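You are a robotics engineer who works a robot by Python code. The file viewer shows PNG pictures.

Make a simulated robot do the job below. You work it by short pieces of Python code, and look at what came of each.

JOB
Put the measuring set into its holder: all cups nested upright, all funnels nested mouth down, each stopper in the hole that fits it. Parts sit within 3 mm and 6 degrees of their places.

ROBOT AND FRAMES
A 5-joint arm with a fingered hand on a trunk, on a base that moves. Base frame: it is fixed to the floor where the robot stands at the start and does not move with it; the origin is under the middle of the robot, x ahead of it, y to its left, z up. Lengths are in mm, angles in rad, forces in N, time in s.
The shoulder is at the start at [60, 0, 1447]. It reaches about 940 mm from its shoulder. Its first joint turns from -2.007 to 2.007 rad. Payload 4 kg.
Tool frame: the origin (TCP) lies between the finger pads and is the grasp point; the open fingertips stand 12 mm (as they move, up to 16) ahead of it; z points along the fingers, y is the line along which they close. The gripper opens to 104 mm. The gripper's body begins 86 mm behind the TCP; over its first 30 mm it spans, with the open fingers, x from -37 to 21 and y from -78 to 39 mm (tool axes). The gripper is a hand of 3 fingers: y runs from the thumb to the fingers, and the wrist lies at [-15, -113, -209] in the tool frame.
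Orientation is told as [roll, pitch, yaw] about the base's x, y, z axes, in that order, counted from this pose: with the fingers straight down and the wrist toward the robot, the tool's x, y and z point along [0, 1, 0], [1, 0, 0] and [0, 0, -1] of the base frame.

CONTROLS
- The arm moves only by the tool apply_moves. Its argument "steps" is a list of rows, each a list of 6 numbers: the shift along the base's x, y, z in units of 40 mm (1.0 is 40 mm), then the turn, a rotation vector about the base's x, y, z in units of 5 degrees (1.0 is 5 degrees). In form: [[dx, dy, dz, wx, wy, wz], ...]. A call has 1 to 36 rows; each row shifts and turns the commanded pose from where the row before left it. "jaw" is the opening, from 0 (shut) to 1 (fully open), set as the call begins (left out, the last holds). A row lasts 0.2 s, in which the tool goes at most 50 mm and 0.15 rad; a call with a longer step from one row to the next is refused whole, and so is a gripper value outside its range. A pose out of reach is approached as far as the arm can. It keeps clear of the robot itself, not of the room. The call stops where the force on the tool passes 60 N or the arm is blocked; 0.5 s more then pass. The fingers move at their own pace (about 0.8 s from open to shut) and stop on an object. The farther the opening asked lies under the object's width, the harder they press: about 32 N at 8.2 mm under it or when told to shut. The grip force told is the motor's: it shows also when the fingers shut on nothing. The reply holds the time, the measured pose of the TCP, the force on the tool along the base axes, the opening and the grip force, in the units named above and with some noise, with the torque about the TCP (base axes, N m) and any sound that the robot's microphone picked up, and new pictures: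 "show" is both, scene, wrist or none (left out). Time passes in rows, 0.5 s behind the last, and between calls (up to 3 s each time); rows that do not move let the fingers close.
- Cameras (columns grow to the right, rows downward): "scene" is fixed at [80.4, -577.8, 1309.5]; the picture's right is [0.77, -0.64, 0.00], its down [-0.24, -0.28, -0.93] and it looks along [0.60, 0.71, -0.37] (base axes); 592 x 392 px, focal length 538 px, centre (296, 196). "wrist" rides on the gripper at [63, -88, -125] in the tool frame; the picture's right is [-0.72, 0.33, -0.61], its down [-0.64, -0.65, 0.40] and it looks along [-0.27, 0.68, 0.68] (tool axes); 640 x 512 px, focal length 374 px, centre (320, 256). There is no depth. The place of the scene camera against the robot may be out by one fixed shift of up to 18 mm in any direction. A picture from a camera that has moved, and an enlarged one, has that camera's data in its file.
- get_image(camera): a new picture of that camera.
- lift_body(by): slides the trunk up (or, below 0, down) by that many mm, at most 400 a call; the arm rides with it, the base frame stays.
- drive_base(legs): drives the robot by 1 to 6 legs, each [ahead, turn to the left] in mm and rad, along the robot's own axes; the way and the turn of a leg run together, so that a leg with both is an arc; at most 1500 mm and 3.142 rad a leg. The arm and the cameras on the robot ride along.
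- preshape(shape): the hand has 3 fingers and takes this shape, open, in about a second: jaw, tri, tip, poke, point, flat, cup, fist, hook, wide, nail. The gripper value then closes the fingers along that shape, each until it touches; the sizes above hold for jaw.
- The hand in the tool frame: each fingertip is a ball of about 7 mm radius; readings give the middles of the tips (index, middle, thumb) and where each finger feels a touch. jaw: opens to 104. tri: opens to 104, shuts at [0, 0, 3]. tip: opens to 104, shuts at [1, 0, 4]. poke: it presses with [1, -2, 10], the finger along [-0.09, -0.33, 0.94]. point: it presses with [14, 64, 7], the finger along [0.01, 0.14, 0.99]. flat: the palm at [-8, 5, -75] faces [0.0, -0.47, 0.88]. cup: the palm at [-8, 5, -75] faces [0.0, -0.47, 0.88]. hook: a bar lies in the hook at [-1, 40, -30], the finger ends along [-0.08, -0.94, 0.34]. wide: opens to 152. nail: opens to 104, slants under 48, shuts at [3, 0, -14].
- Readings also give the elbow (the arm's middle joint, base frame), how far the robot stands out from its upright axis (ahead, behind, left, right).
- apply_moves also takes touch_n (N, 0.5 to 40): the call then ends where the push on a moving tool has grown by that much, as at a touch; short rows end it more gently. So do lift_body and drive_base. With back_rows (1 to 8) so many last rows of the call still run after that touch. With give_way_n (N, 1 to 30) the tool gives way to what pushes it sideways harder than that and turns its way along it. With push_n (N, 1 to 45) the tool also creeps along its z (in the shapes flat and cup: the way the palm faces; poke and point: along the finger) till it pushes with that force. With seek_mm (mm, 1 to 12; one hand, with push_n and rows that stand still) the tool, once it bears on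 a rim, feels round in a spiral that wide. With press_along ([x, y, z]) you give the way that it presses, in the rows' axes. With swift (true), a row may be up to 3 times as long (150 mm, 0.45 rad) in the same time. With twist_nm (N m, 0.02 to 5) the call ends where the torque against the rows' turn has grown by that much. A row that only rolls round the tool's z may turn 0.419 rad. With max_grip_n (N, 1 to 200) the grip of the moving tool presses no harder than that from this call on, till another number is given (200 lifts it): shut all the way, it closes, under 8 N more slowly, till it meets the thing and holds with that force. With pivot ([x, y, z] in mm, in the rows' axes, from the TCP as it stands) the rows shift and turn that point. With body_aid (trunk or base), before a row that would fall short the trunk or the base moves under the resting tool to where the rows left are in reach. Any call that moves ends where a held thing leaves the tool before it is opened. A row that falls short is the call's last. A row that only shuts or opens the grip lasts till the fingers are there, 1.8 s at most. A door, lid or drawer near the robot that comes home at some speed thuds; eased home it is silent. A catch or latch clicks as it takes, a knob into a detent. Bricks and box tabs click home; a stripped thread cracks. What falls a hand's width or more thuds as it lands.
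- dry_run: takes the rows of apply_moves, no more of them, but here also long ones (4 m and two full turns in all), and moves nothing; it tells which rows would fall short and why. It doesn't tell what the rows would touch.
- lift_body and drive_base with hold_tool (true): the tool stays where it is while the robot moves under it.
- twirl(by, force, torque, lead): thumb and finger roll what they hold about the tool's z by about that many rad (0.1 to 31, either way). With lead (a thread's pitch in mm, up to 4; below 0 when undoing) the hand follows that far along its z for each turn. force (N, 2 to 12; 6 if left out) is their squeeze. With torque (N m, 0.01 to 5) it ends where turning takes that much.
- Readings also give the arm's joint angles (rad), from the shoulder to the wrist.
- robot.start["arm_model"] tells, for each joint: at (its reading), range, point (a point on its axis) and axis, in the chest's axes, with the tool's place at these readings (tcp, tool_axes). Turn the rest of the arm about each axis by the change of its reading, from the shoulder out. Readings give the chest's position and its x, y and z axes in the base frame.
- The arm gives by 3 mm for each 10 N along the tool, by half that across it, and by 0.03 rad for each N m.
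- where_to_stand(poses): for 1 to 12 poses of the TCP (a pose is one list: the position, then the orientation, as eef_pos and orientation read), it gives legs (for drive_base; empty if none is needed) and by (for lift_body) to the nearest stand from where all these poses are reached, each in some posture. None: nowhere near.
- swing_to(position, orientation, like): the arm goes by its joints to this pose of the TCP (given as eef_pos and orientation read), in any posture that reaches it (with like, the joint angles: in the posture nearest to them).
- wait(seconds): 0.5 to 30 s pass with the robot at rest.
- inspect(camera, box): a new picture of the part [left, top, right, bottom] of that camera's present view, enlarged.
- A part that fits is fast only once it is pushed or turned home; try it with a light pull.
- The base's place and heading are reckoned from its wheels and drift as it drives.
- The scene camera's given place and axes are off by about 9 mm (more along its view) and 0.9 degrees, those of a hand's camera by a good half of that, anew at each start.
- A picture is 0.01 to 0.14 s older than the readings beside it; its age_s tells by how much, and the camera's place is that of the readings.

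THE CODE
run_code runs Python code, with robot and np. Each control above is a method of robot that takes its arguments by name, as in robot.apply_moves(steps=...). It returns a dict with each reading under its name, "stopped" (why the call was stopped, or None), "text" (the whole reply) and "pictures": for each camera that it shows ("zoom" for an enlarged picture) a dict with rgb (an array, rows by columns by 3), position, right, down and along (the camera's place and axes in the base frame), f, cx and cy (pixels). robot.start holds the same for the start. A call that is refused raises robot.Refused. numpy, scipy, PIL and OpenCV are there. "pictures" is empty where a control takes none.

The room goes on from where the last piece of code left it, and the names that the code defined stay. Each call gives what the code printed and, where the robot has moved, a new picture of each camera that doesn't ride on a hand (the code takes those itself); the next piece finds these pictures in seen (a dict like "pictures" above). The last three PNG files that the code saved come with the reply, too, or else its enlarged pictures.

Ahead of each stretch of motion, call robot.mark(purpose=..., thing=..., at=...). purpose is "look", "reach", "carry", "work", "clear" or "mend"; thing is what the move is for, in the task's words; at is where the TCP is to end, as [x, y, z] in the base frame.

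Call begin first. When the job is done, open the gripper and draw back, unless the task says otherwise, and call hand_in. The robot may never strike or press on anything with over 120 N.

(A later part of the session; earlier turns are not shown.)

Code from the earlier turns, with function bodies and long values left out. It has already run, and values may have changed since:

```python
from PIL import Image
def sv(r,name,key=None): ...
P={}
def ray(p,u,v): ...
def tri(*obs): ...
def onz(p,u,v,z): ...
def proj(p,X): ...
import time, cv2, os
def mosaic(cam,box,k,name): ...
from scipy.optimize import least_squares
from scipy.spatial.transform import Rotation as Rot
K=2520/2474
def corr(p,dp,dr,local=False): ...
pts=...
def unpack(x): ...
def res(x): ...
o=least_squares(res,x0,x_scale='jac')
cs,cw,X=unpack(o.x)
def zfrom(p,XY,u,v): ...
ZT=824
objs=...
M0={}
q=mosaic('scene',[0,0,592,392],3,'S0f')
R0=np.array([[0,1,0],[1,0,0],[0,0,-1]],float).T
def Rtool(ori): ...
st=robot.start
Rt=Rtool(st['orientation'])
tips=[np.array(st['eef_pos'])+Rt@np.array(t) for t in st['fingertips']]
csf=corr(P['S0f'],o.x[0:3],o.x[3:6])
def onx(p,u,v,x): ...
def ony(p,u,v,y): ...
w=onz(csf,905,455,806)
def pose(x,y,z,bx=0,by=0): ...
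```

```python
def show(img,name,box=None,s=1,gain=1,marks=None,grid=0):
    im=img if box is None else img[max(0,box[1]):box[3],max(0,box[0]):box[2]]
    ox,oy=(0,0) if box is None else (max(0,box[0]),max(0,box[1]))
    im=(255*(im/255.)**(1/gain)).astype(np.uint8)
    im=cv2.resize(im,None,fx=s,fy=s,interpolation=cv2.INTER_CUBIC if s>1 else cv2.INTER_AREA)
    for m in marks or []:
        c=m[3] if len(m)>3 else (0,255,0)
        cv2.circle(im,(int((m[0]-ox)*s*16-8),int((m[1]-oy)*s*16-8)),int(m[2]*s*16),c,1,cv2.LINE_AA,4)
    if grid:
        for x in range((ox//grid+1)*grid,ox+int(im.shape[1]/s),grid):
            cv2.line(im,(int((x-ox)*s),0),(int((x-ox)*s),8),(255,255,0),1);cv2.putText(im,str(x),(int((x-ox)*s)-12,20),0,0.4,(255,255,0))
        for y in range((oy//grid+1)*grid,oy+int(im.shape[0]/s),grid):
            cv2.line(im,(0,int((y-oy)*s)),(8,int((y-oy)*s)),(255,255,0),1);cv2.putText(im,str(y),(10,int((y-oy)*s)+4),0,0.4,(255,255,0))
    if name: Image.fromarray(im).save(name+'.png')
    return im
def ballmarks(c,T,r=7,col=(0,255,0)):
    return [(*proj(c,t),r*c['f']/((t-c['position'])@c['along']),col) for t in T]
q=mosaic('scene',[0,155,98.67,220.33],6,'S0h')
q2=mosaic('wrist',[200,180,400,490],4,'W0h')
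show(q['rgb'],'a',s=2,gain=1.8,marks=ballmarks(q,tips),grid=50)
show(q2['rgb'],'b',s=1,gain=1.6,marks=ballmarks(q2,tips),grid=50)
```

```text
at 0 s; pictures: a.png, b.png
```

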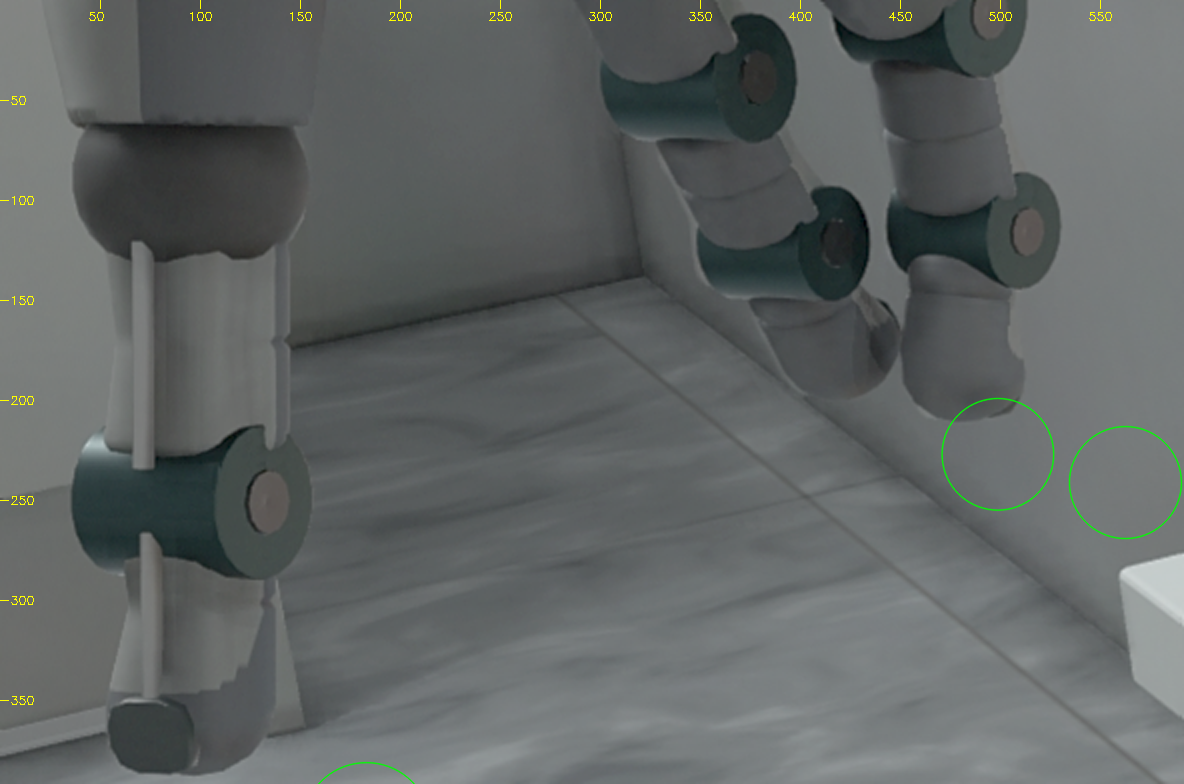

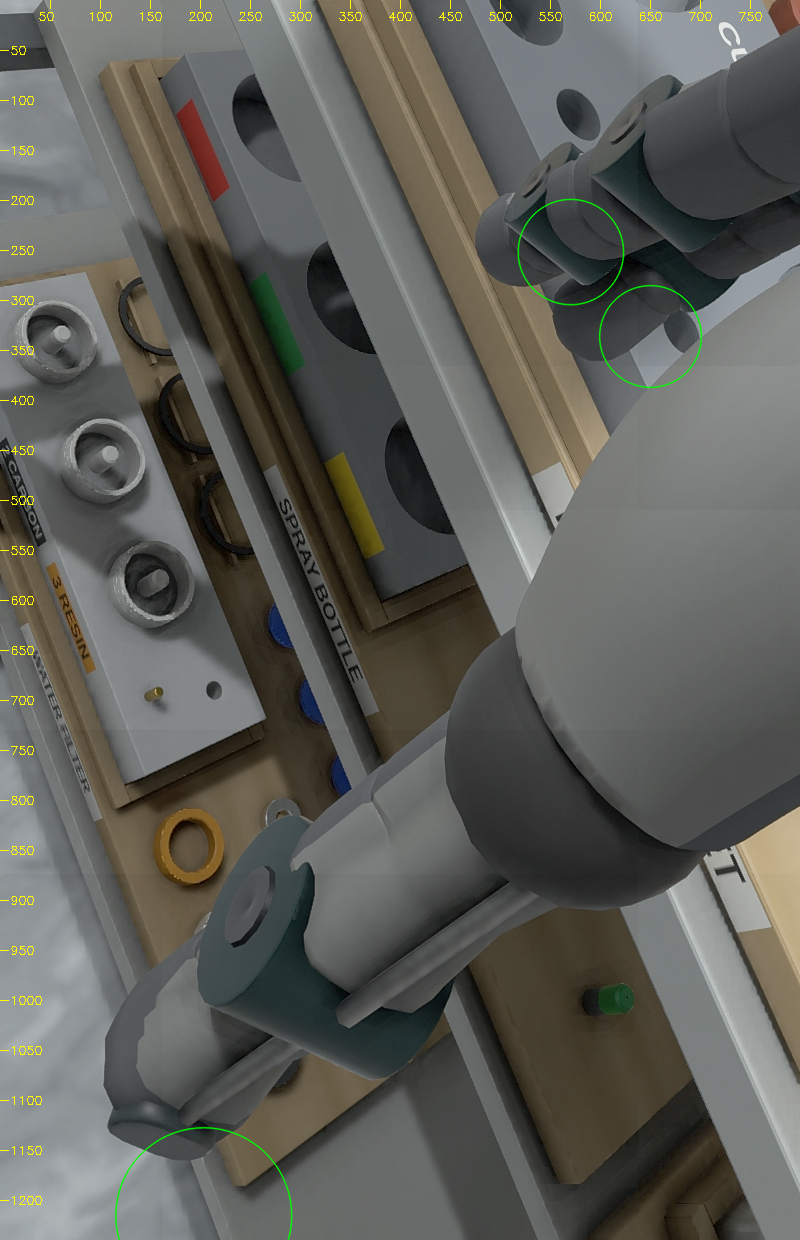

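```python
LOG=[]
def brief(r):
    global last
    last=r;LOG.append({k:v for k,v in r.items() if k not in('pictures',)})
    print('t',r['t'],'pos',r['eef_pos'],'ori',r['orientation'],'F',r['contact_force'],'open',r['opening'],'grip',r['finger_force'],'stopped',r['stopped'])
    return r
READ={'W0':robot.start,'S0':robot.start}
robot.mark(purpose='reach',thing='white funnel',at=[753,114,873])
r=brief(robot.drive_base(legs=[[145,0]]));print(r['text'])
q=mosaic('wrist',[0,0,640,512],3,'W1');READ['W1']=r
q2=mosaic('scene',[40,130,230,260],6,'S1h');READ['S1h']=r
Image.fromarray(q['rgb']).save('W1.png')
```

```text
t 1.9 pos [425.0, 169.8, 1019.2] ori [0.005, 0.001, 0.603] F [0.1, -0.5, 0.3] open 103.6 grip 0.0 stopped None
t: 1.9
eef_pos: [425.0, 169.8, 1019.2]
orientation: [0.005, 0.001, 0.603]
contact_force: [0.1, -0.5, 0.3]
ft_torque: [-0.02, -0.02, -0.01]
opening: 103.6
finger_force: 0.0
shape: jaw
fingertips: [[5.6, 58.0, 2.8], [-11.7, 59.0, 5.1], [0.5, -59.4, 1.9]]
joint angles: [-0.609, 1.171, 0.0, 2.56, 0.0, -1.236, 0.007]
elbow: [478.8, 186.1, 1545.6]
trunk travel left (down, up): [-960.0, 30.0]
robot x, y, heading: [148.7, -0.4, -0.002]
stands out: [411.0, 286.0, 326.0, 326.0]
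chest position: [148.3, 0.4, 1447.3]
chest axes: [[1.0, 0.0005, 0.0007], [-0.0005, 1.0, -0.0002], [-0.0007, 0.0002, 1.0]]
at 2 s; pictures: scene, W1.png
```

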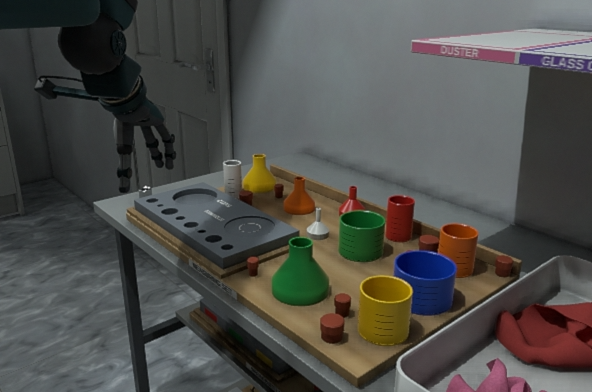

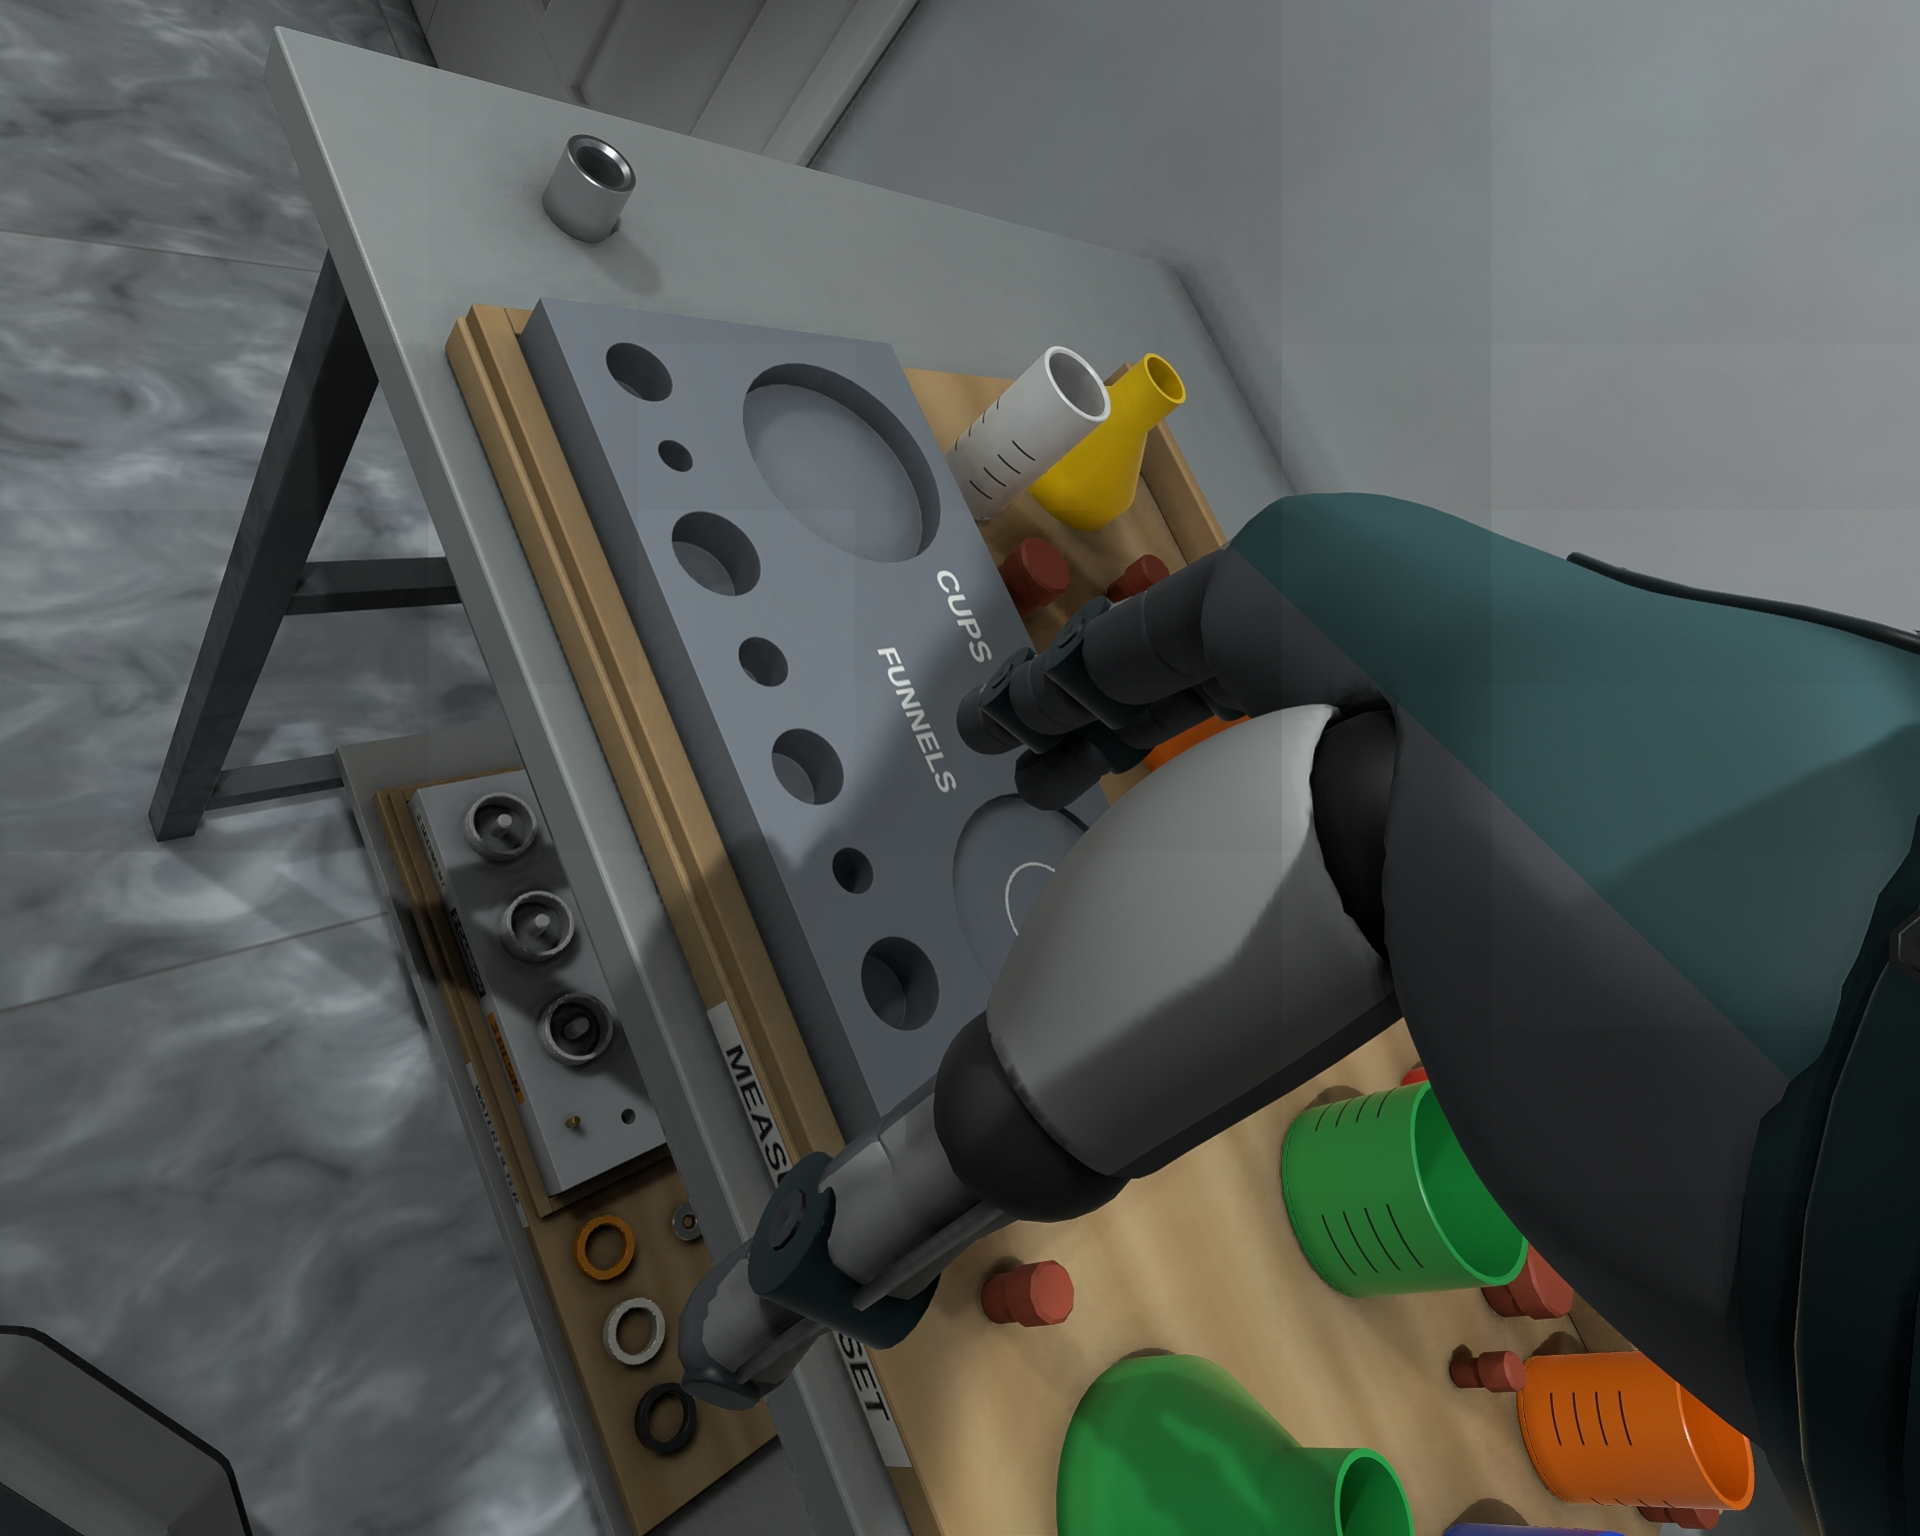

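```python
show(P['S1h']['rgb'],'a',box=[400,0,900,450],s=2,gain=1.8,grid=50)
show(P['W1']['rgb'],'b',box=[920,620,1160,840],s=4,gain=1.8,grid=20)
```

```text
at 2 s; pictures: a.png, b.png
```

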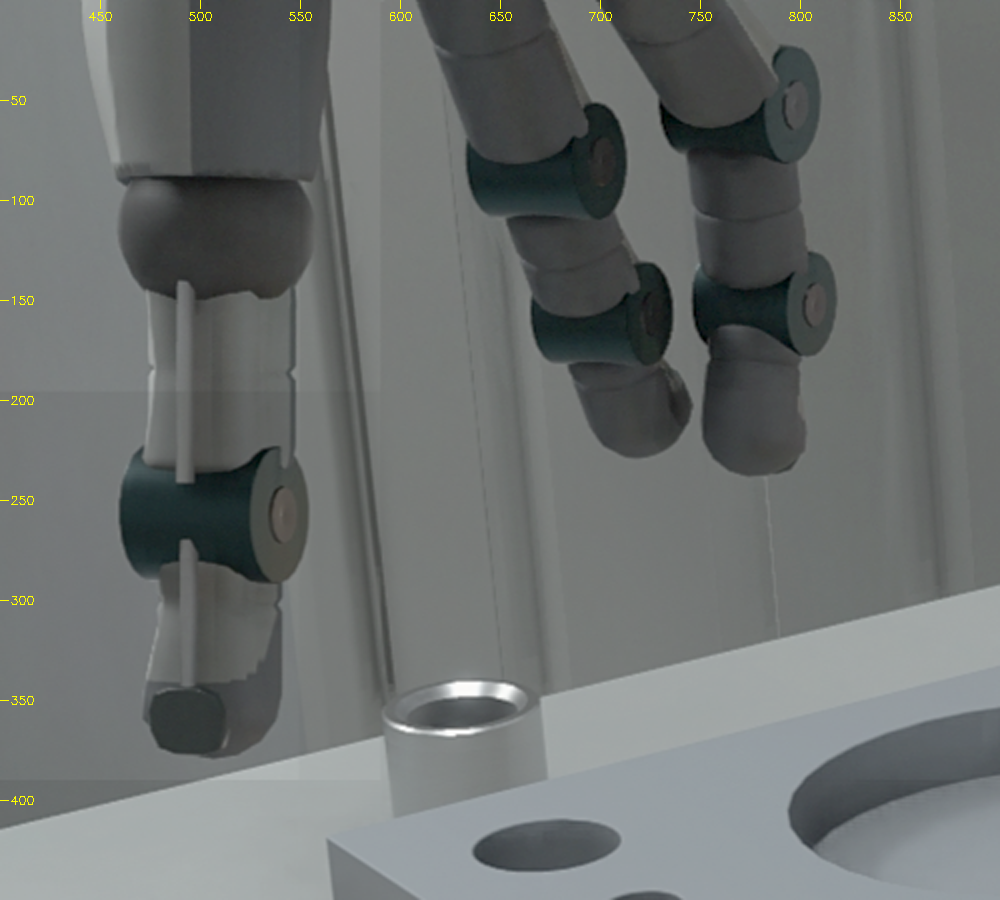

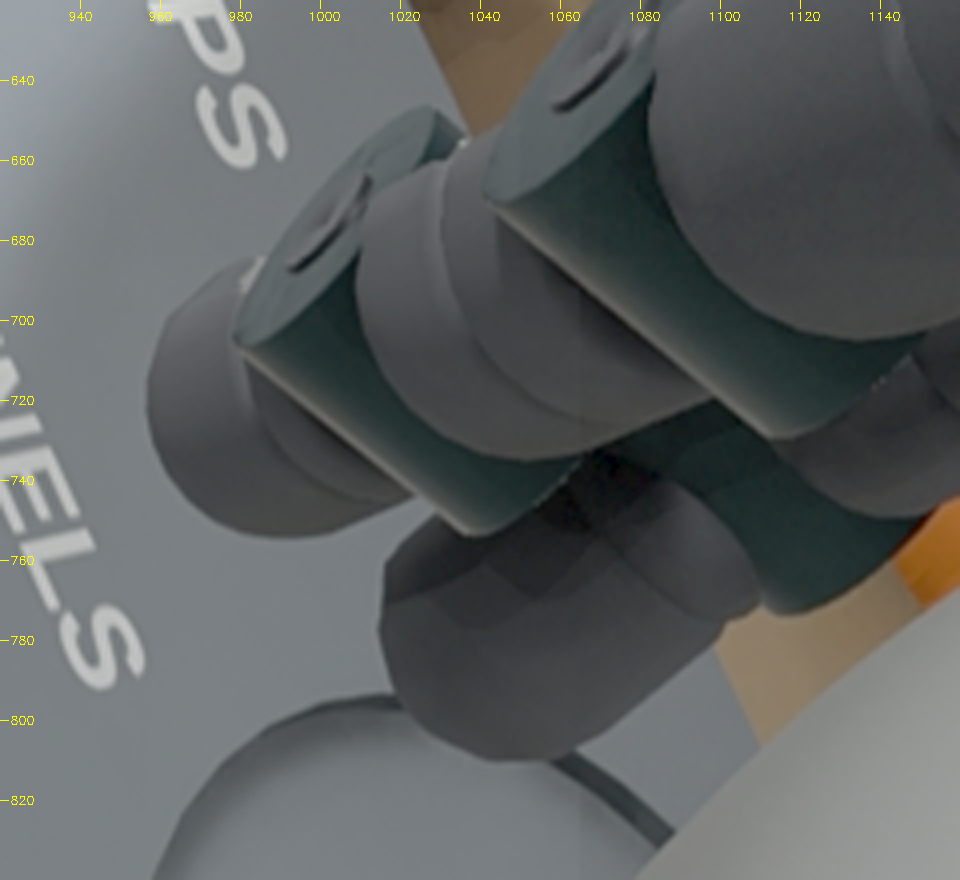

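```python
V={};PR={}
def par(n,v,s=None):
    V[n]=float(v)
    if s is not None: PR[n]=(float(v),s)
for i in range(3):
    par(f'sc{i}',0,10);par(f'sc{i+3}',0,0.01);par(f'wm{i}',0,3.5);par(f'wm{i+3}',0,0.006)
def addpic(n,sp=0.3,sr=0.0012,syaw=None,sxy=None):
    for i in range(3):
        par(f'{n}_{i}',0,sxy if (sxy and i<2) else sp);par(f'{n}_{i+3}',0,syaw if (syaw and i==2) else sr)
addpic('W0',sxy=2.5,syaw=0.004);addpic('W1')
def g6(V,n): return np.array([V[f'{n}{i}'] for i in range(6)])
def cam(n,V_=None):
    V_=V_ or V;p=P[n]
    if p['cam']=='scene':
        a=g6(V_,'sc');return corr(p,a[:3],a[3:])
    a=g6(V_,'wm');q=corr(p,a[:3],a[3:],True)
    if f'{n}_0' in V_:
        a=g6(V_,n+'_');q=corr(q,a[:3],a[3:])
    return q
def tipsof(r):
    Rt=Rtool(r['orientation']);return np.array([np.array(r['eef_pos'])+Rt@np.array(t) for t in r['fingertips']])
w1={'FL':(541,298),'BL':(891,344),'h1':(639,372),'h2':(675,456),'h3':(716,553),'h4':(763,662),'wc':(1077,383),'yf':(1164,378),'sock':(601,163),'C':(1051,1293),'gf':(1373,1515),'h5':(807,767),'h6':(852,871),'h7':(900,983),'A':(1045,566),'H':(1510,1371)}
pts.update({'h5':((477,498),None,1),'h6':((540,538),None,1),'h7':((610,582),None,1),'A':((802,313),None,0),'H':((1768,664),None,0)})
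names=list(pts)
for n in names:
    x=onz(cs,pts[n][0][0]*K,pts[n][0][1]*K,855)
    for i in range(3):par(f'p{n}{i}',x[i])
par('ZH',855)
TIPOBS=[('S1h','W1',[(720,205),(777,213),(510,351)],4),('W1','W1',[(993,718),(1051,774),(735,1354)],5)]
def tipres(V_):
    r=[]
    for pn,rn,uv,s_ in TIPOBS:
        e=(proj(cam(pn,V_),tipsof(READ[rn]))-np.array(uv))/s_
        e[2]*=0.4
        r.append(e.ravel())
    return np.concatenate(r)
def solve(free,fun,loss='linear',verbose=False,nfev=30):
    free=list(free);x0=np.array([V[k] for k in free])
    sc=np.array([0.001 if (k in PR and PR[k][1]<0.05) else 1. for k in free])
    pk=[k for k in free if k in PR];pm=np.array([PR[k][0] for k in pk]);ps=np.array([PR[k][1] for k in pk])
    def f(y):
        V_=dict(V);V_.update(zip(free,x0+y*sc))
        return np.r_[(np.array([V_[k] for k in pk])-pm)/ps,fun(V_)]
    o=least_squares(f,np.zeros(len(free)),diff_step=None,max_nfev=nfev)
    V.update(zip(free,map(float,x0+o.x*sc)))
    try: sd=dict(zip(free,np.sqrt(np.diag(np.linalg.inv(o.jac.T@o.jac)))*sc))
    except Exception: sd={}
    return o.cost,sd
def res1(V_):
    c0,cw0,cw1=cam('S0',V_),cam('W0',V_),cam('W1',V_);X={n:np.array([V_[f'p{n}{i}'] for i in range(3)]) for n in names};r=[]
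    for n in names:
        a,b,h=pts[n];k=4 if n in('gf','H') else 1.5
        r.append((proj(c0,X[n])-np.array(a)*K)/k)
        if b: r.append((proj(cw0,X[n])-np.array(b))/k)
        if n in w1: r.append((proj(cw1,X[n])-np.array(w1[n]))/k)
        if h: r.append([(X[n][2]-V_['ZH'])/0.1])
    r.append((X['FL']+X['BR']-X['FR']-X['BL'])/0.1);r.append([(X['FL']-X['FR'])@(X['BR']-X['FR'])/300/0.1])
    r.append([(X[k][2]-X['D'][2])/0.5 for k in 'CAH'])
    return np.r_[np.concatenate(r),tipres(V_)]
c,sd=solve(list(V),res1);print(c)
print(g6(V,'sc'),g6(V,'wm'),g6(V,'W0_'),g6(V,'W1_'),V['ZH'],sd['ZH'],tipres(V))
for n in names:print(n,np.array([V[f'p{n}{i}'] for i in range(3)]).round(1),np.array([sd[f'p{n}{i}'] for i in range(3)]).round(1))
```

```text
22.266141965879385
[ 10.977   6.502 -14.978  -0.008  -0.004  -0.012] [  2.71    1.335 -13.524  -0.004   0.005  -0.005] [ 4.652  0.519  0.016 -0.    -0.     0.001] [-0.126 -0.041  0.06  -0.     0.    -0.   ] 870.8834719053781 1.5674724103423696 [-0.769 -0.903  0.056  0.305 -1.107 -0.358  0.516  0.265  0.04   0.879  0.019 -0.455]
FL [514.4 431.3 870.9] [1.6 2.4 1.6]
BL [680.9 431.5 870.9] [2.6 2.5 1.6]
h1 [541.4 403.9 870.9] [1.7 2.2 1.6]
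h2 [541.7 369.1 870.9] [1.6 1.9 1.6]
h3 [541.5 330.  870.9] [1.5 1.7 1.6]
h4 [541.7 287.9 870.9] [1.4 1.4 1.6]
wc [724.8 377.1 921. ] [3.  2.4 1.5]
yf [808.4 389.6 917.9] [3.7 2.8 1.7]
sock [582.9 524.8 850.7] [2.6 3.6 2.1]
gf [579.  -20.  925.6] [2.1 1.8 1.6]
D [ 582.5 -109.4  869.4] [2.3 2.3 1.8]
C [549.8  64.9 869.8] [1.6 1.2 1.7]
BR [681.2  99.8 870.9] [2.6 1.6 1.6]
FR [514.7  99.7 870.9] [1.4 1.3 1.6]
h5 [541.6 248.2 870.9] [1.4 1.2 1.6]
h6 [541.7 210.4 870.9] [1.4 1.  1.6]
h7 [541.8 171.  870.9] [1.4 1.  1.6]
A [717.3 316.7 869.4] [2.9 2.1 1.8]
H [769.6 -84.1 869.4] [3.8 2.6 1.8]
at 2 s; pictures: none, as the robot has not moved
```

```python
PAN=np.array([208.5,0.2]);LAT=15.3;HEAD=0.0
def yaw_at(p):
    d=np.array(p[:2])-PAN;return np.arctan2(d[1],d[0])-np.arcsin(LAT/np.linalg.norm(d))
def Rat(p): return Rtool([0,0,yaw_at(p)])
def path(p0,wps,step=28,blend=25,nmin=2):
    Q=[np.array(p0,float)]+[np.array(w,float) for w in wps];D=[Q[0]]
    for i in range(1,len(Q)-1):
        a,b,c=Q[i-1],Q[i],Q[i+1];bl=blend[i-1] if np.ndim(blend) else blend
        la,lc=np.linalg.norm(b-a),np.linalg.norm(c-b)
        ka=min(bl,la*(1 if i==1 else .5));kc=min(bl,lc*(1 if i==len(Q)-2 else .5))
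        s_,e=b+(a-b)/la*ka,b+(c-b)/lc*kc
        for t in np.linspace(0,1,12):D.append((1-t)**2*s_+2*t*(1-t)*b+t*t*e)
    D.append(Q[-1]);D=np.array(D);L=np.r_[0,np.cumsum(np.linalg.norm(np.diff(D,axis=0),axis=1))]
    # trapezoid speed
    n=nmin
    while True:
        k=np.arange(n);w=np.minimum(1,np.minimum((k+1)/3.,(n-k)/3.5))
        if L[-1]*w.max()/w.sum()<=step or n>=34:break
        n+=1
    s_=np.cumsum(w)/w.sum()*L[-1]
    return np.array([np.interp(s_,L,D[:,i]) for i in range(3)]).T
def rows_for(pts_,p0,R0_,Rs=None):
    rows=[];p=np.array(p0,float);R=R0_
    for i,q_ in enumerate(pts_):
        Rn=Rat(q_) if Rs is None else Rs[i]
        rows.append([*((q_-p)/40),*(Rot.from_matrix(Rn@R.T).as_rotvec()/np.radians(5))]);p=q_;R=Rn
    return [[float(v) for v in r_] for r_ in rows]
def go(wps,step=28,blend=25,dry=False,nmin=2,**kw):
    p0=np.array(last['eef_pos']);Rc=Rtool(last['orientation'])
    pts_=path(p0,wps,step,blend,nmin);rows=rows_for(pts_,p0,Rc)
    if dry: print(robot.dry_run(steps=rows)['text']);return
    r=brief(robot.apply_moves(steps=rows,**kw))
    print('  rows',len(rows),'err',(np.array(r['eef_pos'])-wps[-1]).round(1),'yaw err',round(r['orientation'][2]-yaw_at(wps[-1]),4),'joints',r['joint angles'],'chest',r['chest position'])
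    return r
def snapw(name,box=[0,0,640,512],k=3,**kw):
    q=mosaic('wrist',box,k,name);READ[name]=last;addpic(name,**kw);return q
def snaps(name,X,half=(49,32.6),k=6):
    u,v=proj(corr(P['s0'],g6(V,'sc')[:3],g6(V,'sc')[3:]),X)
    l=min(max(0,u-half[0]),592-2*half[0]-1);t=min(max(0,v-half[1]),392-2*half[1]-1)
    q=mosaic('scene',[l,t,l+2*half[0],t+2*half[1]],k,name);READ[name]=last;return q
go([[585,140,1030]],dry=True)
go([[585,140,1030]],jaw=0.34)
print(last['fingertips'],last['chest axes'])
q=snapw('W2');q2=snaps('S2h',np.array(last['eef_pos'])+[0,0,15])
show(q['rgb'],'a',s=0.8);show(q2['rgb'],'b',s=2,gain=1.6,grid=50,marks=ballmarks(cam('S2h'),tipsof(last)))
```

```text
every row is in reach
fingertips at the last pose, as now bent (base frame): [[638.0, 164.0, 1027.0], [645.0, 148.0, 1026.0], [529.0, 122.0, 1028.0]]
t 4.1 pos [585.6, 138.7, 1028.9] ori [-0.002, 0.005, 0.317] F [0.2, -1.0, -0.2] open 36.5 grip 0.0 stopped None
  rows 9 err [ 0.6 -1.3 -1.1] yaw err -0.0004 joints [-0.314, 1.011, 0.0, 2.288, 0.0, -0.799, -0.003] chest [149.0, 1.0, 1447.1]
[[6.1, 24.0, 4.3], [-11.0, 23.5, 2.7], [0.0, -24.7, 3.2]] [[1.0, 0.0005, -0.0001], [-0.0005, 1.0, 0.0001], [0.0001, -0.0001, 1.0]]
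at 4 s; pictures: scene, a.png, b.png
```

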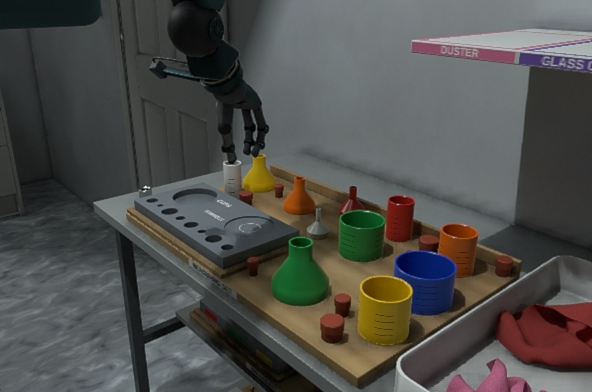

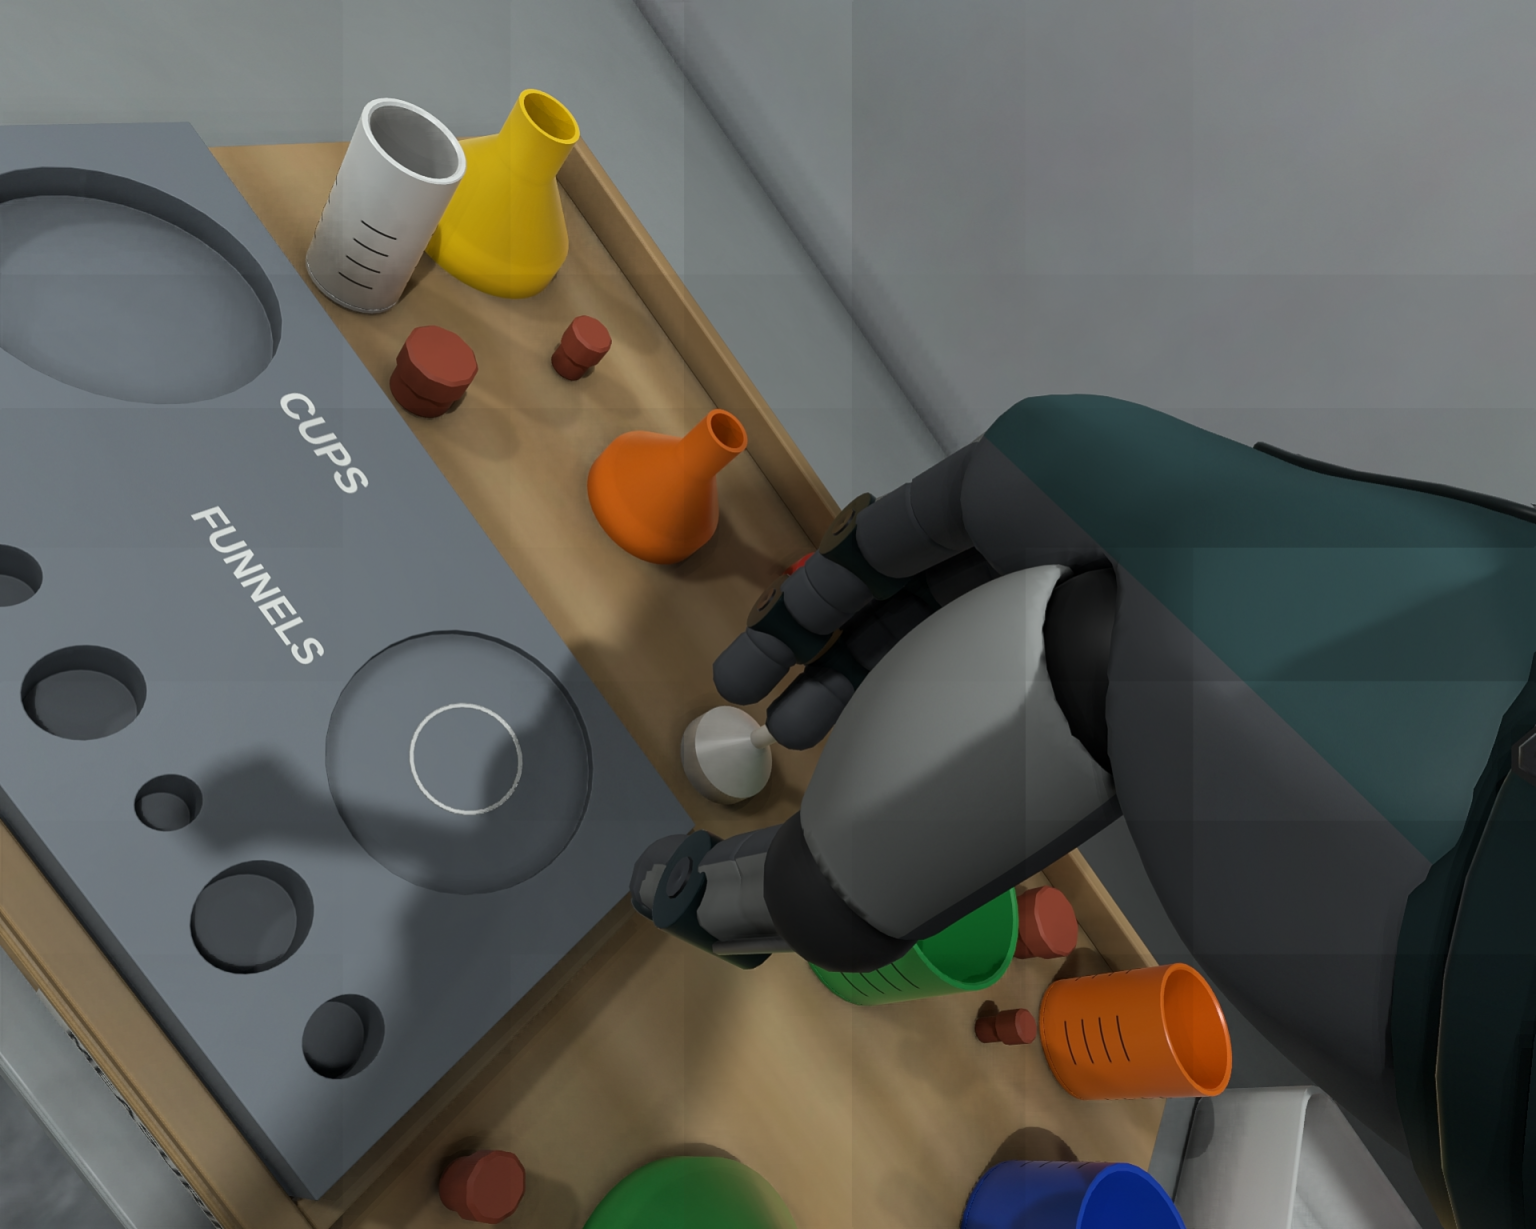

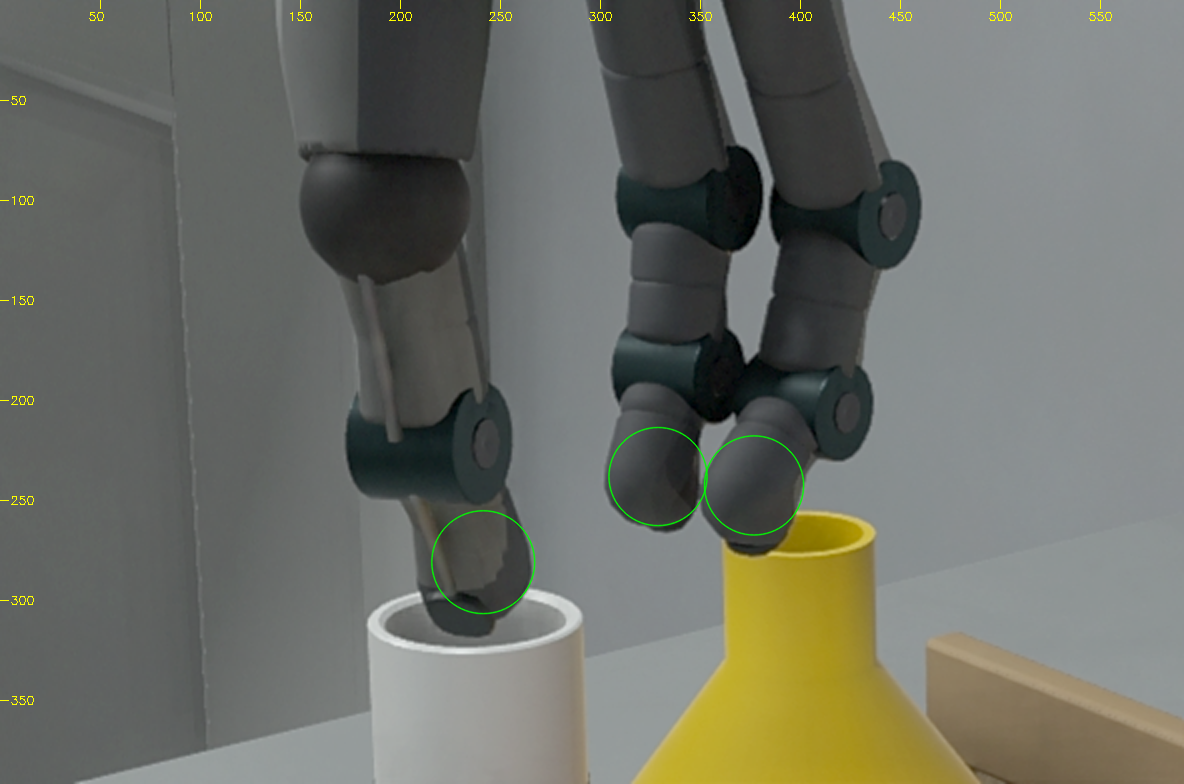

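```python
PR['wm2']=(0,8);PR['sc2']=(0,12)
w2={k:np.array(v)/0.8 for k,v in {'BL':(189,122),'FR':(316,1198),'h5':(84,692),'h6':(168,802),'h7':(252,916),'wc':(413,141),'yf':(549,117),'A':(440,357),'C':(497,1185),'H':(1020,1026)}.items()}
TIPOBS.append(('S2h','W2',[(326,240),(374,249),(238,292)],5))
TIPOBS.append(('W2','W2',[np.array(v)/0.8 for v in[(745,670),(799,716),(668,880)]],7))
def res2(V_):
    c=cam('W2',V_)
    return np.r_[res1(V_),np.concatenate([(proj(c,[V_[f'p{n}{i}'] for i in range(3)])-w2[n])/2.5 for n in w2])]
c,sd=solve(list(V),res2);print(c)
print(g6(V,'sc'),g6(V,'wm'),g6(V,'W0_'),g6(V,'W1_'),g6(V,'W2_'),V['ZH'],sd['ZH'],tipres(V),sep='\n')
for n in names:print(n,np.array([V[f'p{n}{i}'] for i in range(3)]).round(1),np.array([sd[f'p{n}{i}'] for i in range(3)]).round(1))
```

```text
23.425953667501176
[  7.885  -7.878 -11.659  -0.006  -0.003  -0.008]
[  3.43    1.109 -20.631  -0.004   0.001  -0.005]
[ 2.565  0.304  0.006 -0.    -0.     0.002]
[ 0.175  0.061 -0.094 -0.    -0.    -0.   ]
[-0.232 -0.022  0.12   0.     0.     0.   ]
868.9338703786847
0.9250583269105332
[-0.087 -0.806  0.47   0.34  -0.592 -0.624  0.314  0.786 -0.462  1.042  0.675 -2.559 -0.404 -0.063 -0.58  -0.999 -0.076 -0.817 -0.99   0.552 -0.231  0.659
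  0.47  -0.415]
FL [513.6 436.2 868.9] [1.3 1.6 0.9]
BL [682.8 436.7 868.9] [1.6 1.5 0.9]
h1 [541.  408.4 868.9] [1.3 1.4 0.9]
h2 [541.4 372.9 868.9] [1.2 1.3 0.9]
h3 [541.3 332.9 868.9] [1.1 1.1 0.9]
h4 [541.6 289.9 868.9] [1.  1.  0.9]
wc [726.7 380.5 920.3] [1.8 1.6 1.1]
yf [811.4 393.2 917.1] [2.3 1.8 1.3]
sock [582.8 531.6 848.6] [2.1 2.5 1.5]
gf [579.7 -24.3 925. ] [1.4 1.1 1.2]
D [ 583.2 -115.   867.9] [1.3 1.2 1.1]
C [550.1  62.2 868.1] [0.9 0.7 1. ]
BR [683.7  98.8 868.9] [1.3 0.9 0.9]
FR [514.5  98.3 868.9] [0.8 0.8 0.9]
h5 [541.6 249.3 868.9] [0.9 0.8 0.9]
h6 [541.8 210.6 868.9] [0.9 0.8 0.9]
h7 [541.8 170.3 868.9] [0.8 0.7 0.9]
A [719.  319.  867.8] [1.7 1.4 1.2]
H [772.3 -88.2 867.7] [1.8 1.5 1.2]
at 4 s; pictures: none, as the robot has not moved
```

```python
from scipy.ndimage import map_coordinates,gaussian_filter
par('wf',0,0.02);par('sf',0,0.02);PR['wm2']=(0,15)
def cam(n,V_=None):
    V_=V_ or V;p=P[n]
    if p['cam']=='scene':
        a=g6(V_,'sc');q=corr(p,a[:3],a[3:]);q['f']=p['f']*(1+V_['sf']);return q
    a=g6(V_,'wm');q=corr(p,a[:3],a[3:],True);q['f']=p['f']*(1+V_['wf'])
    if f'{n}_0' in V_:
        a=g6(V_,n+'_');q=corr(q,a[:3],a[3:])
    return q
c,sd=solve(list(V),res2);print(c,V['wf'],V['sf'],sd['wf'],sd['sf'],g6(V,'wm'),g6(V,'sc'),V['ZH'])
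# carry the first map over into the new frame
cs_new=cam('S0');sc_=np.linalg.norm([V['pFL0']-V['pFR0'],V['pFL1']-V['pFR1']])/339.3
def carry(Xold):
    u,v=proj(cs,Xold);return onz(cs_new,u,v,V['ZH']+(Xold[2]-854.94)*sc_)
par('ZT',V['ZH']-30.5*sc_)
CUPS=['blue','green','yellow','orange','red','white'];FUNS=['white','red','orange','yellow','green']
OBJ={}
for i,c_ in enumerate(CUPS):
    n='c_'+c_;H=61+4*i;x=carry(np.array([M0[n][0],M0[n][1],824+M0[n][2]]));R=(92.5-10.45*i)/2
    OBJ[n]='cup'
    for k,v,s_ in(('x',x[0],20),('y',x[1],20),('R',R,2),('w',2.9,0.5),('H',H,2)):par(f'{n}.{k}',v,s_)
for i,c_ in enumerate(FUNS):
    n='f_'+c_;H=56+7.5*i;x=carry(np.array([M0[n][0],M0[n][1],824+(M0[n][2] if c_!='red' else 63.5)])) if c_!='red' else onz(cs_new,1432*K,277*K,V['ZT']+63.5)
    OBJ[n]='fun'
    for k,v,s_ in(('x',x[0],20),('y',x[1],20),('R',(44.5+12.1*i)/2,2),('r',4.6+3.48*i,1),('w',2.4,0.5),('H',H,2),('hs',11+2.2*i,3),('hc',31+7.5*i,3)):par(f'{n}.{k}',v,s_)
STOP={'sH':(12,'h2',(1768,664)),'sC':(15,'h6',(842,705)),'sB':(18,'h4',(995,268)),'sD':(21,'h8',(1371,930)),'sG':(24,'h1',(2323,706)),'sA':(27,'h5',(802,313)),'sE':(30,'h7',(1310,1062)),'sF':(33,'h3',(1878,586))}
for n,(d,h,uv) in STOP.items():
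    x=onz(cs_new,uv[0]*K,uv[1]*K,V['ZT']+29);OBJ[n]='stop'
    for k,v,s_ in(('x',x[0],20),('y',x[1],20),('R',d/2+1.8,1.5),('r',d/2-.1,1.5),('H',29,2),('hs',15,2)):par(f'{n}.{k}',v,s_)
par('pHy',0)
V['psH0']=0
for n in ['h%d'%i for i in range(1,9)]+['cuprec','funrec']:
    x=carry(np.array([M0[n][0],M0[n][1],854.94]))
    for k,v,s_ in(('x',x[0],20),('y',x[1],20),('R',M0[n][3]*sc_,2)):par(f'{n}.{k}',v,s_)
par('cuprec.d',11.5,2);par('funrec.d',3,1.5);par('hole.d',14,2);par('ring.R',20.2,2)
par('hold.x',(V['pFL0']+V['pBR0'])/2,20);par('hold.y',(V['pFL1']+V['pBR1'])/2,20);par('hold.a',84.6,3);par('hold.b',169,3);par('hold.t',0.002,0.02)
def z0of(n,V_): return V_[n+'.z'] if n+'.z' in V_ else V_['ZT']
def frame(n,V_):
    c=np.array([V_[n+'.x'],V_[n+'.y'],z0of(n,V_)])
    if n+'.a' in V_: return c,Rot.from_rotvec([V_[n+'.a'],V_[n+'.b'],0]).as_matrix()
    return c,np.eye(3)
def prims(n,V_):
    g=lambda k:V_[f'{n}.{k}'];t=OBJ[n]
    if t=='cup':
        R,H,w=g('R'),g('H'),g('w')
        return {'rim':('far',R-0.25,H-0.25),'in':('c',R-w+0.25,H-0.25),'L':('s',1,R,4,R,H-3),'Rr':('s',-1,R,4,R,H-3),'bot':('near',R-0.3,0.3)}
    if t=='fun':
        R,r,H,w,hs,hc=[g(k) for k in('R','r','H','w','hs','hc')];d={'rim':('c',r,H),'in':('c',r-w,H),'bot':('near',R,0)}
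        for s_,k in((1,'L'),(-1,'R')):
            d[k+'1']=('s',s_,R,1,R,hs-1);d[k+'3']=('s',s_,r,hc+2,r,H-1)
            d[k+'2']=('s',s_,R+(r-R)*.1,hs+(hc-hs)*.1,R+(r-R)*.9,hs+(hc-hs)*.9)
        return d
    R,r,H,hs=[g(k) for k in('R','r','H','hs')]
    return {'rim':('far',R-0.5,H-0.4),'L':('s',1,R,hs+1,R,H-2),'Rr':('s',-1,R,hs+1,R,H-2),'L2':('s',1,r,2,r,hs-1),'R2':('s',-1,r,2,r,hs-1),'bot':('near',r-0.6,0.4)}
def hprims(V_):
    d={};ZH=V_['ZH']
    for n in ['h%d'%i for i in range(1,9)]+['cuprec','funrec']:
        d[n]=('hc',V_[n+'.x'],V_[n+'.y'],V_[n+'.R'],ZH)
        d[n+'b']=('hc',V_[n+'.x'],V_[n+'.y'],V_[n+'.R'],ZH-V_[('hole' if len(n)==2 else n)+'.d'])
    for k,e in(('ro',0.6),('ri',-0.6)):d[k]=('hc',V_['funrec.x'],V_['funrec.y'],V_['ring.R']+e,ZH-V_['funrec.d']+0.2)
    a,b,t=V_['hold.a'],V_['hold.b'],V_['hold.t'];Rz=np.array([[np.cos(t),-np.sin(t)],[np.sin(t),np.cos(t)]])
    C=[np.r_[np.array([V_['hold.x'],V_['hold.y']])+Rz@[i*a,j*b],ZH] for i,j in((-1,-1),(1,-1),(1,1),(-1,1))]
    for i in range(4):d[f'e{i}']=('l',C[i],C[(i+1)%4])
    return d
def ppts(pr,t,cpos,fr=None):
    k=pr[0]
    if k=='hc': return np.c_[pr[1]+pr[3]*np.cos(t),pr[2]+pr[3]*np.sin(t),np.full(len(t),pr[4])]
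    if k=='l': return pr[1]+np.outer(t,pr[2]-pr[1])
    c,Rm=fr;cl=Rm.T@(cpos-c)
    if k in('c','far','near'): X=np.c_[pr[1]*np.cos(t),pr[1]*np.sin(t),np.full(len(t),pr[2])]
    else:
        _,s_,r0,z0,r1,z1=pr;m=(r1-r0)/(z1-z0);rho=np.hypot(cl[0],cl[1]);cc=(r0+m*(cl[2]-z0))/rho
        if abs(cc)>=1: return np.full((len(t),3),np.nan)
        th=np.arctan2(cl[1],cl[0])+s_*np.arccos(cc);rr=r0+(r1-r0)*t
        X=np.c_[rr*np.cos(th),rr*np.sin(th),z0+(z1-z0)*t]
    return c+X@Rm.T
def inside(n,Y,V_,e=0.5):
    c,Rm=frame(n,V_);L=(Y-c)@Rm;rho=np.hypot(L[...,0],L[...,1]);z=L[...,2];g=lambda k:V_[f'{n}.{k}'];t=OBJ[n]
    ok=(z>e)&(z<g('H')-e)
    if t=='cup': return ok&(rho<g('R')-e)&((rho>g('R')-g('w')+e)|(z<2.5))
    if t=='fun': return ok&(rho<np.interp(z,[0,g('hs'),g('hc'),200],[g('R'),g('R'),g('r'),g('r')])-e)
    return ok&(rho<np.where(z>g('hs'),g('R'),g('r'))-e)
def inhold(Y,V_,e=0.3):
    m=(abs(Y[...,0]-V_['hold.x'])<V_['hold.a']-1)&(abs(Y[...,1]-V_['hold.y'])<V_['hold.b']-1)&(Y[...,2]<V_['ZH']-e)
    for n in ['h%d'%i for i in range(1,9)]+['cuprec','funrec']:
        m&=np.hypot(Y[...,0]-V_[n+'.x'],Y[...,1]-V_[n+'.y'])>V_[n+'.R']+e
    return m
def visible(X,cpos,own,V_,objs):
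    d=cpos-X;d/=np.linalg.norm(d,axis=1)[:,None];s_=np.r_[np.arange(1,40,1.),np.arange(40,260,2.5)]
    Y=X[:,None]+d[:,None]*s_[None,:,None];v=~inhold(Y,V_).any(1)
    for n in objs:
        c=np.array([V_[n+'.x'],V_[n+'.y']])
        if (np.hypot(Y[:,::4,0]-c[0],Y[:,::4,1]-c[1]).min()>V_[n+'.R']+15):continue
        v&=~inside(n,Y,V_,0.5 if n==own else -1.0).any(1)
    return v
MASK={};IMG={}
def measure(pn,items,win,V_=None,objs=None,thr=2.0,dpx=9):
    V_=V_ or V;c=cam(pn,V_);objs=list(OBJ) if objs is None else objs
    if pn not in IMG: IMG[pn]=gaussian_filter(np.sqrt(P[pn]['rgb'].astype(np.float32)/255)*255,(1.0,1.0,0))
    im=IMG[pn];Hh,Ww=im.shape[:2];out=[]
    for n in items:
        prs=hprims(V_) if n=='holder' else prims(n,V_);fr=None if n=='holder' else frame(n,V_)
        for k,pr in prs.items():
            if pr[0] in('s','l'): lo,hi=0,1
            elif pr[0] in('far','near'):
                a=np.arctan2(*(c['position']-fr[0])[[1,0]]);a+=np.pi if pr[0]=='far' else 0;lo,hi=a-1.4,a+1.4
            else: lo,hi=0,2*np.pi
            X=ppts(pr,np.linspace(lo,hi,20),c['position'],fr)
            if np.isnan(X).any() or (((X-c['position'])@c['along'])<20).any():continue
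            Lp=np.linalg.norm(np.diff(proj(c,X),axis=0),axis=1).sum();N=int(np.clip(Lp/dpx,3,60))
            t=lo+(np.arange(N)+.5)/N*(hi-lo);X=ppts(pr,t,c['position'],fr);u=proj(c,X);T=proj(c,ppts(pr,t+1e-3,c['position'],fr))-u
            T/=np.linalg.norm(T,axis=1)[:,None];nn=np.c_[-T[:,1],T[:,0]]
            ok=(u[:,0]>win+4)&(u[:,0]<Ww-win-4)&(u[:,1]>win+4)&(u[:,1]<Hh-win-4)
            if pn in MASK: ok&=~MASK[pn][u[:,1].clip(0,Hh-1).astype(int),u[:,0].clip(0,Ww-1).astype(int)]
            if not ok.any():continue
            ok[ok]=visible(X[ok],c['position'],n,V_,objs)
            if not ok.any():continue
            t,u,nn,T=t[ok],u[ok],nn[ok],T[ok];s_=np.arange(-win-1,win+1.01,0.25)
            prof=0
            for o_ in(-2,0,2):
                q=u[:,None]+nn[:,None]*s_[None,:,None]+T[:,None]*o_-0.5
                prof=prof+np.stack([map_coordinates(im[...,ch],[q[...,1],q[...,0]],order=1) for ch in range(3)],-1)/3
            G=np.linalg.norm(prof[:,4:]-prof[:,:-4],axis=-1);s2=s_[2:-2]
            pk=np.zeros_like(G,bool);pk[:,1:-1]=(G[:,1:-1]>=G[:,:-2])&(G[:,1:-1]>G[:,2:])
            sc=np.where(pk,G,0)*np.exp(-0.5*(s2/(win*0.8))**2);j=sc.argmax(1);gi=G[np.arange(len(j)),j];ok=(gi>thr)&(sc.max(1)>0)
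            if ok.sum()<2:continue
            out.append(dict(pn=pn,n=n,k=k,t=t[ok],m=(u+nn*s2[j][:,None])[ok],nn=nn[ok],w=np.ones(ok.sum())))
    return out
def eres(E,V_,raw=False):
    cams={};cache={};r=[]
    for e in E:
        if e['pn'] not in cams:cams[e['pn']]=cam(e['pn'],V_)
        n=e['n']
        if n not in cache:cache[n]=(hprims(V_),None) if n=='holder' else (prims(n,V_),frame(n,V_))
        c=cams[e['pn']];d=np.nan_to_num(((proj(c,ppts(cache[n][0][e['k']],e['t'],c['position'],cache[n][1]))-e['m'])*e['nn']).sum(1))
        r.append(d if raw else d*e['w'])
    return r if raw else np.concatenate(r)
def reweight(E,s_):
    for e,d in zip(E,eres(E,V,True)):
        base=(0.5 if e['k']=='bot' else 1)*(0.6 if e['n'][0]=='s' else 1)
        e['w']=base/1.5/np.sqrt(1+(d/s_)**2)**1.5
def overlay(pn,E=None,items=None,V_=None):
    V_=V_ or V;im=P[pn]['rgb'].copy();im=(255*(im/255.)**(1/1.25)).astype(np.uint8);c=cam(pn,V_)
    for e in E:
        if e['pn']!=pn:continue
        n=e['n'];pr=(hprims(V_) if n=='holder' else prims(n,V_))[e['k']];u=proj(c,ppts(pr,e['t'],c['position'],None if n=='holder' else frame(n,V_)))
        d=((u-e['m'])*e['nn']).sum(1)
        for a,b in zip(u,d):
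            if np.isfinite(a).all():cv2.circle(im,(int(a[0]*16-8),int(a[1]*16-8)),24,(0,255,255) if abs(b)<1.5 else (255,0,255),-1,cv2.LINE_AA,4)
    return im
def polymask(pn,polys,s=1):
    m=np.zeros(P[pn]['rgb'].shape[:2],np.uint8)
    for pl in polys:cv2.fillPoly(m,[np.round(np.array(pl)*s).astype(np.int32)],1)
    MASK[pn]=m>0
body=[(1200,545),(1280,480),(1920,600),(1920,1536),(1770,1536),(1740,1440),(1560,1290),(1440,1120),(1395,1030),(1130,1195),(1030,1235),(920,1110),(975,1000),(1060,830),(1120,770),(1200,700)]
polymask('W1',[body,[(945,700),(1100,585),(1230,535),(1300,720),(1050,820),(950,760)],[(950,1060),(670,1290),(670,1410),(900,1360),(1030,1220)]])
MASK['W0']=cv2.resize(MASK['W1'].astype(np.uint8),(2560,2048))[200:2048,920:2480]>0
polymask('W2',[body,[(880,830),(1070,605),(1230,535),(1300,720),(1010,950),(945,920)],[(1000,1020),(780,1030),(780,1150),(940,1220),(1030,1220)]])
ALL=list(OBJ)+['holder']
t0=time.time();E=sum([measure(pn,ALL,8) for pn in('S0','W0','W1','W2')],[]);print(time.time()-t0,sum(len(e['t']) for e in E))
show(overlay('S0',E),'a',box=[100,50,2500,1300],s=0.8);show(overlay('W2',E),'b',s=0.8)
```

```text
20.850267637918417 0.0010499676820538988 0.004774471501815625 0.0074502455190368164 0.008334854881739549 [  3.375   1.064 -20.994  -0.004   0.002  -0.005] [  5.858 -11.178  -9.987  -0.006  -0.003  -0.007] 869.0734460015966
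2.439664363861084 4647
at 4 s; pictures: a.png, b.png
```

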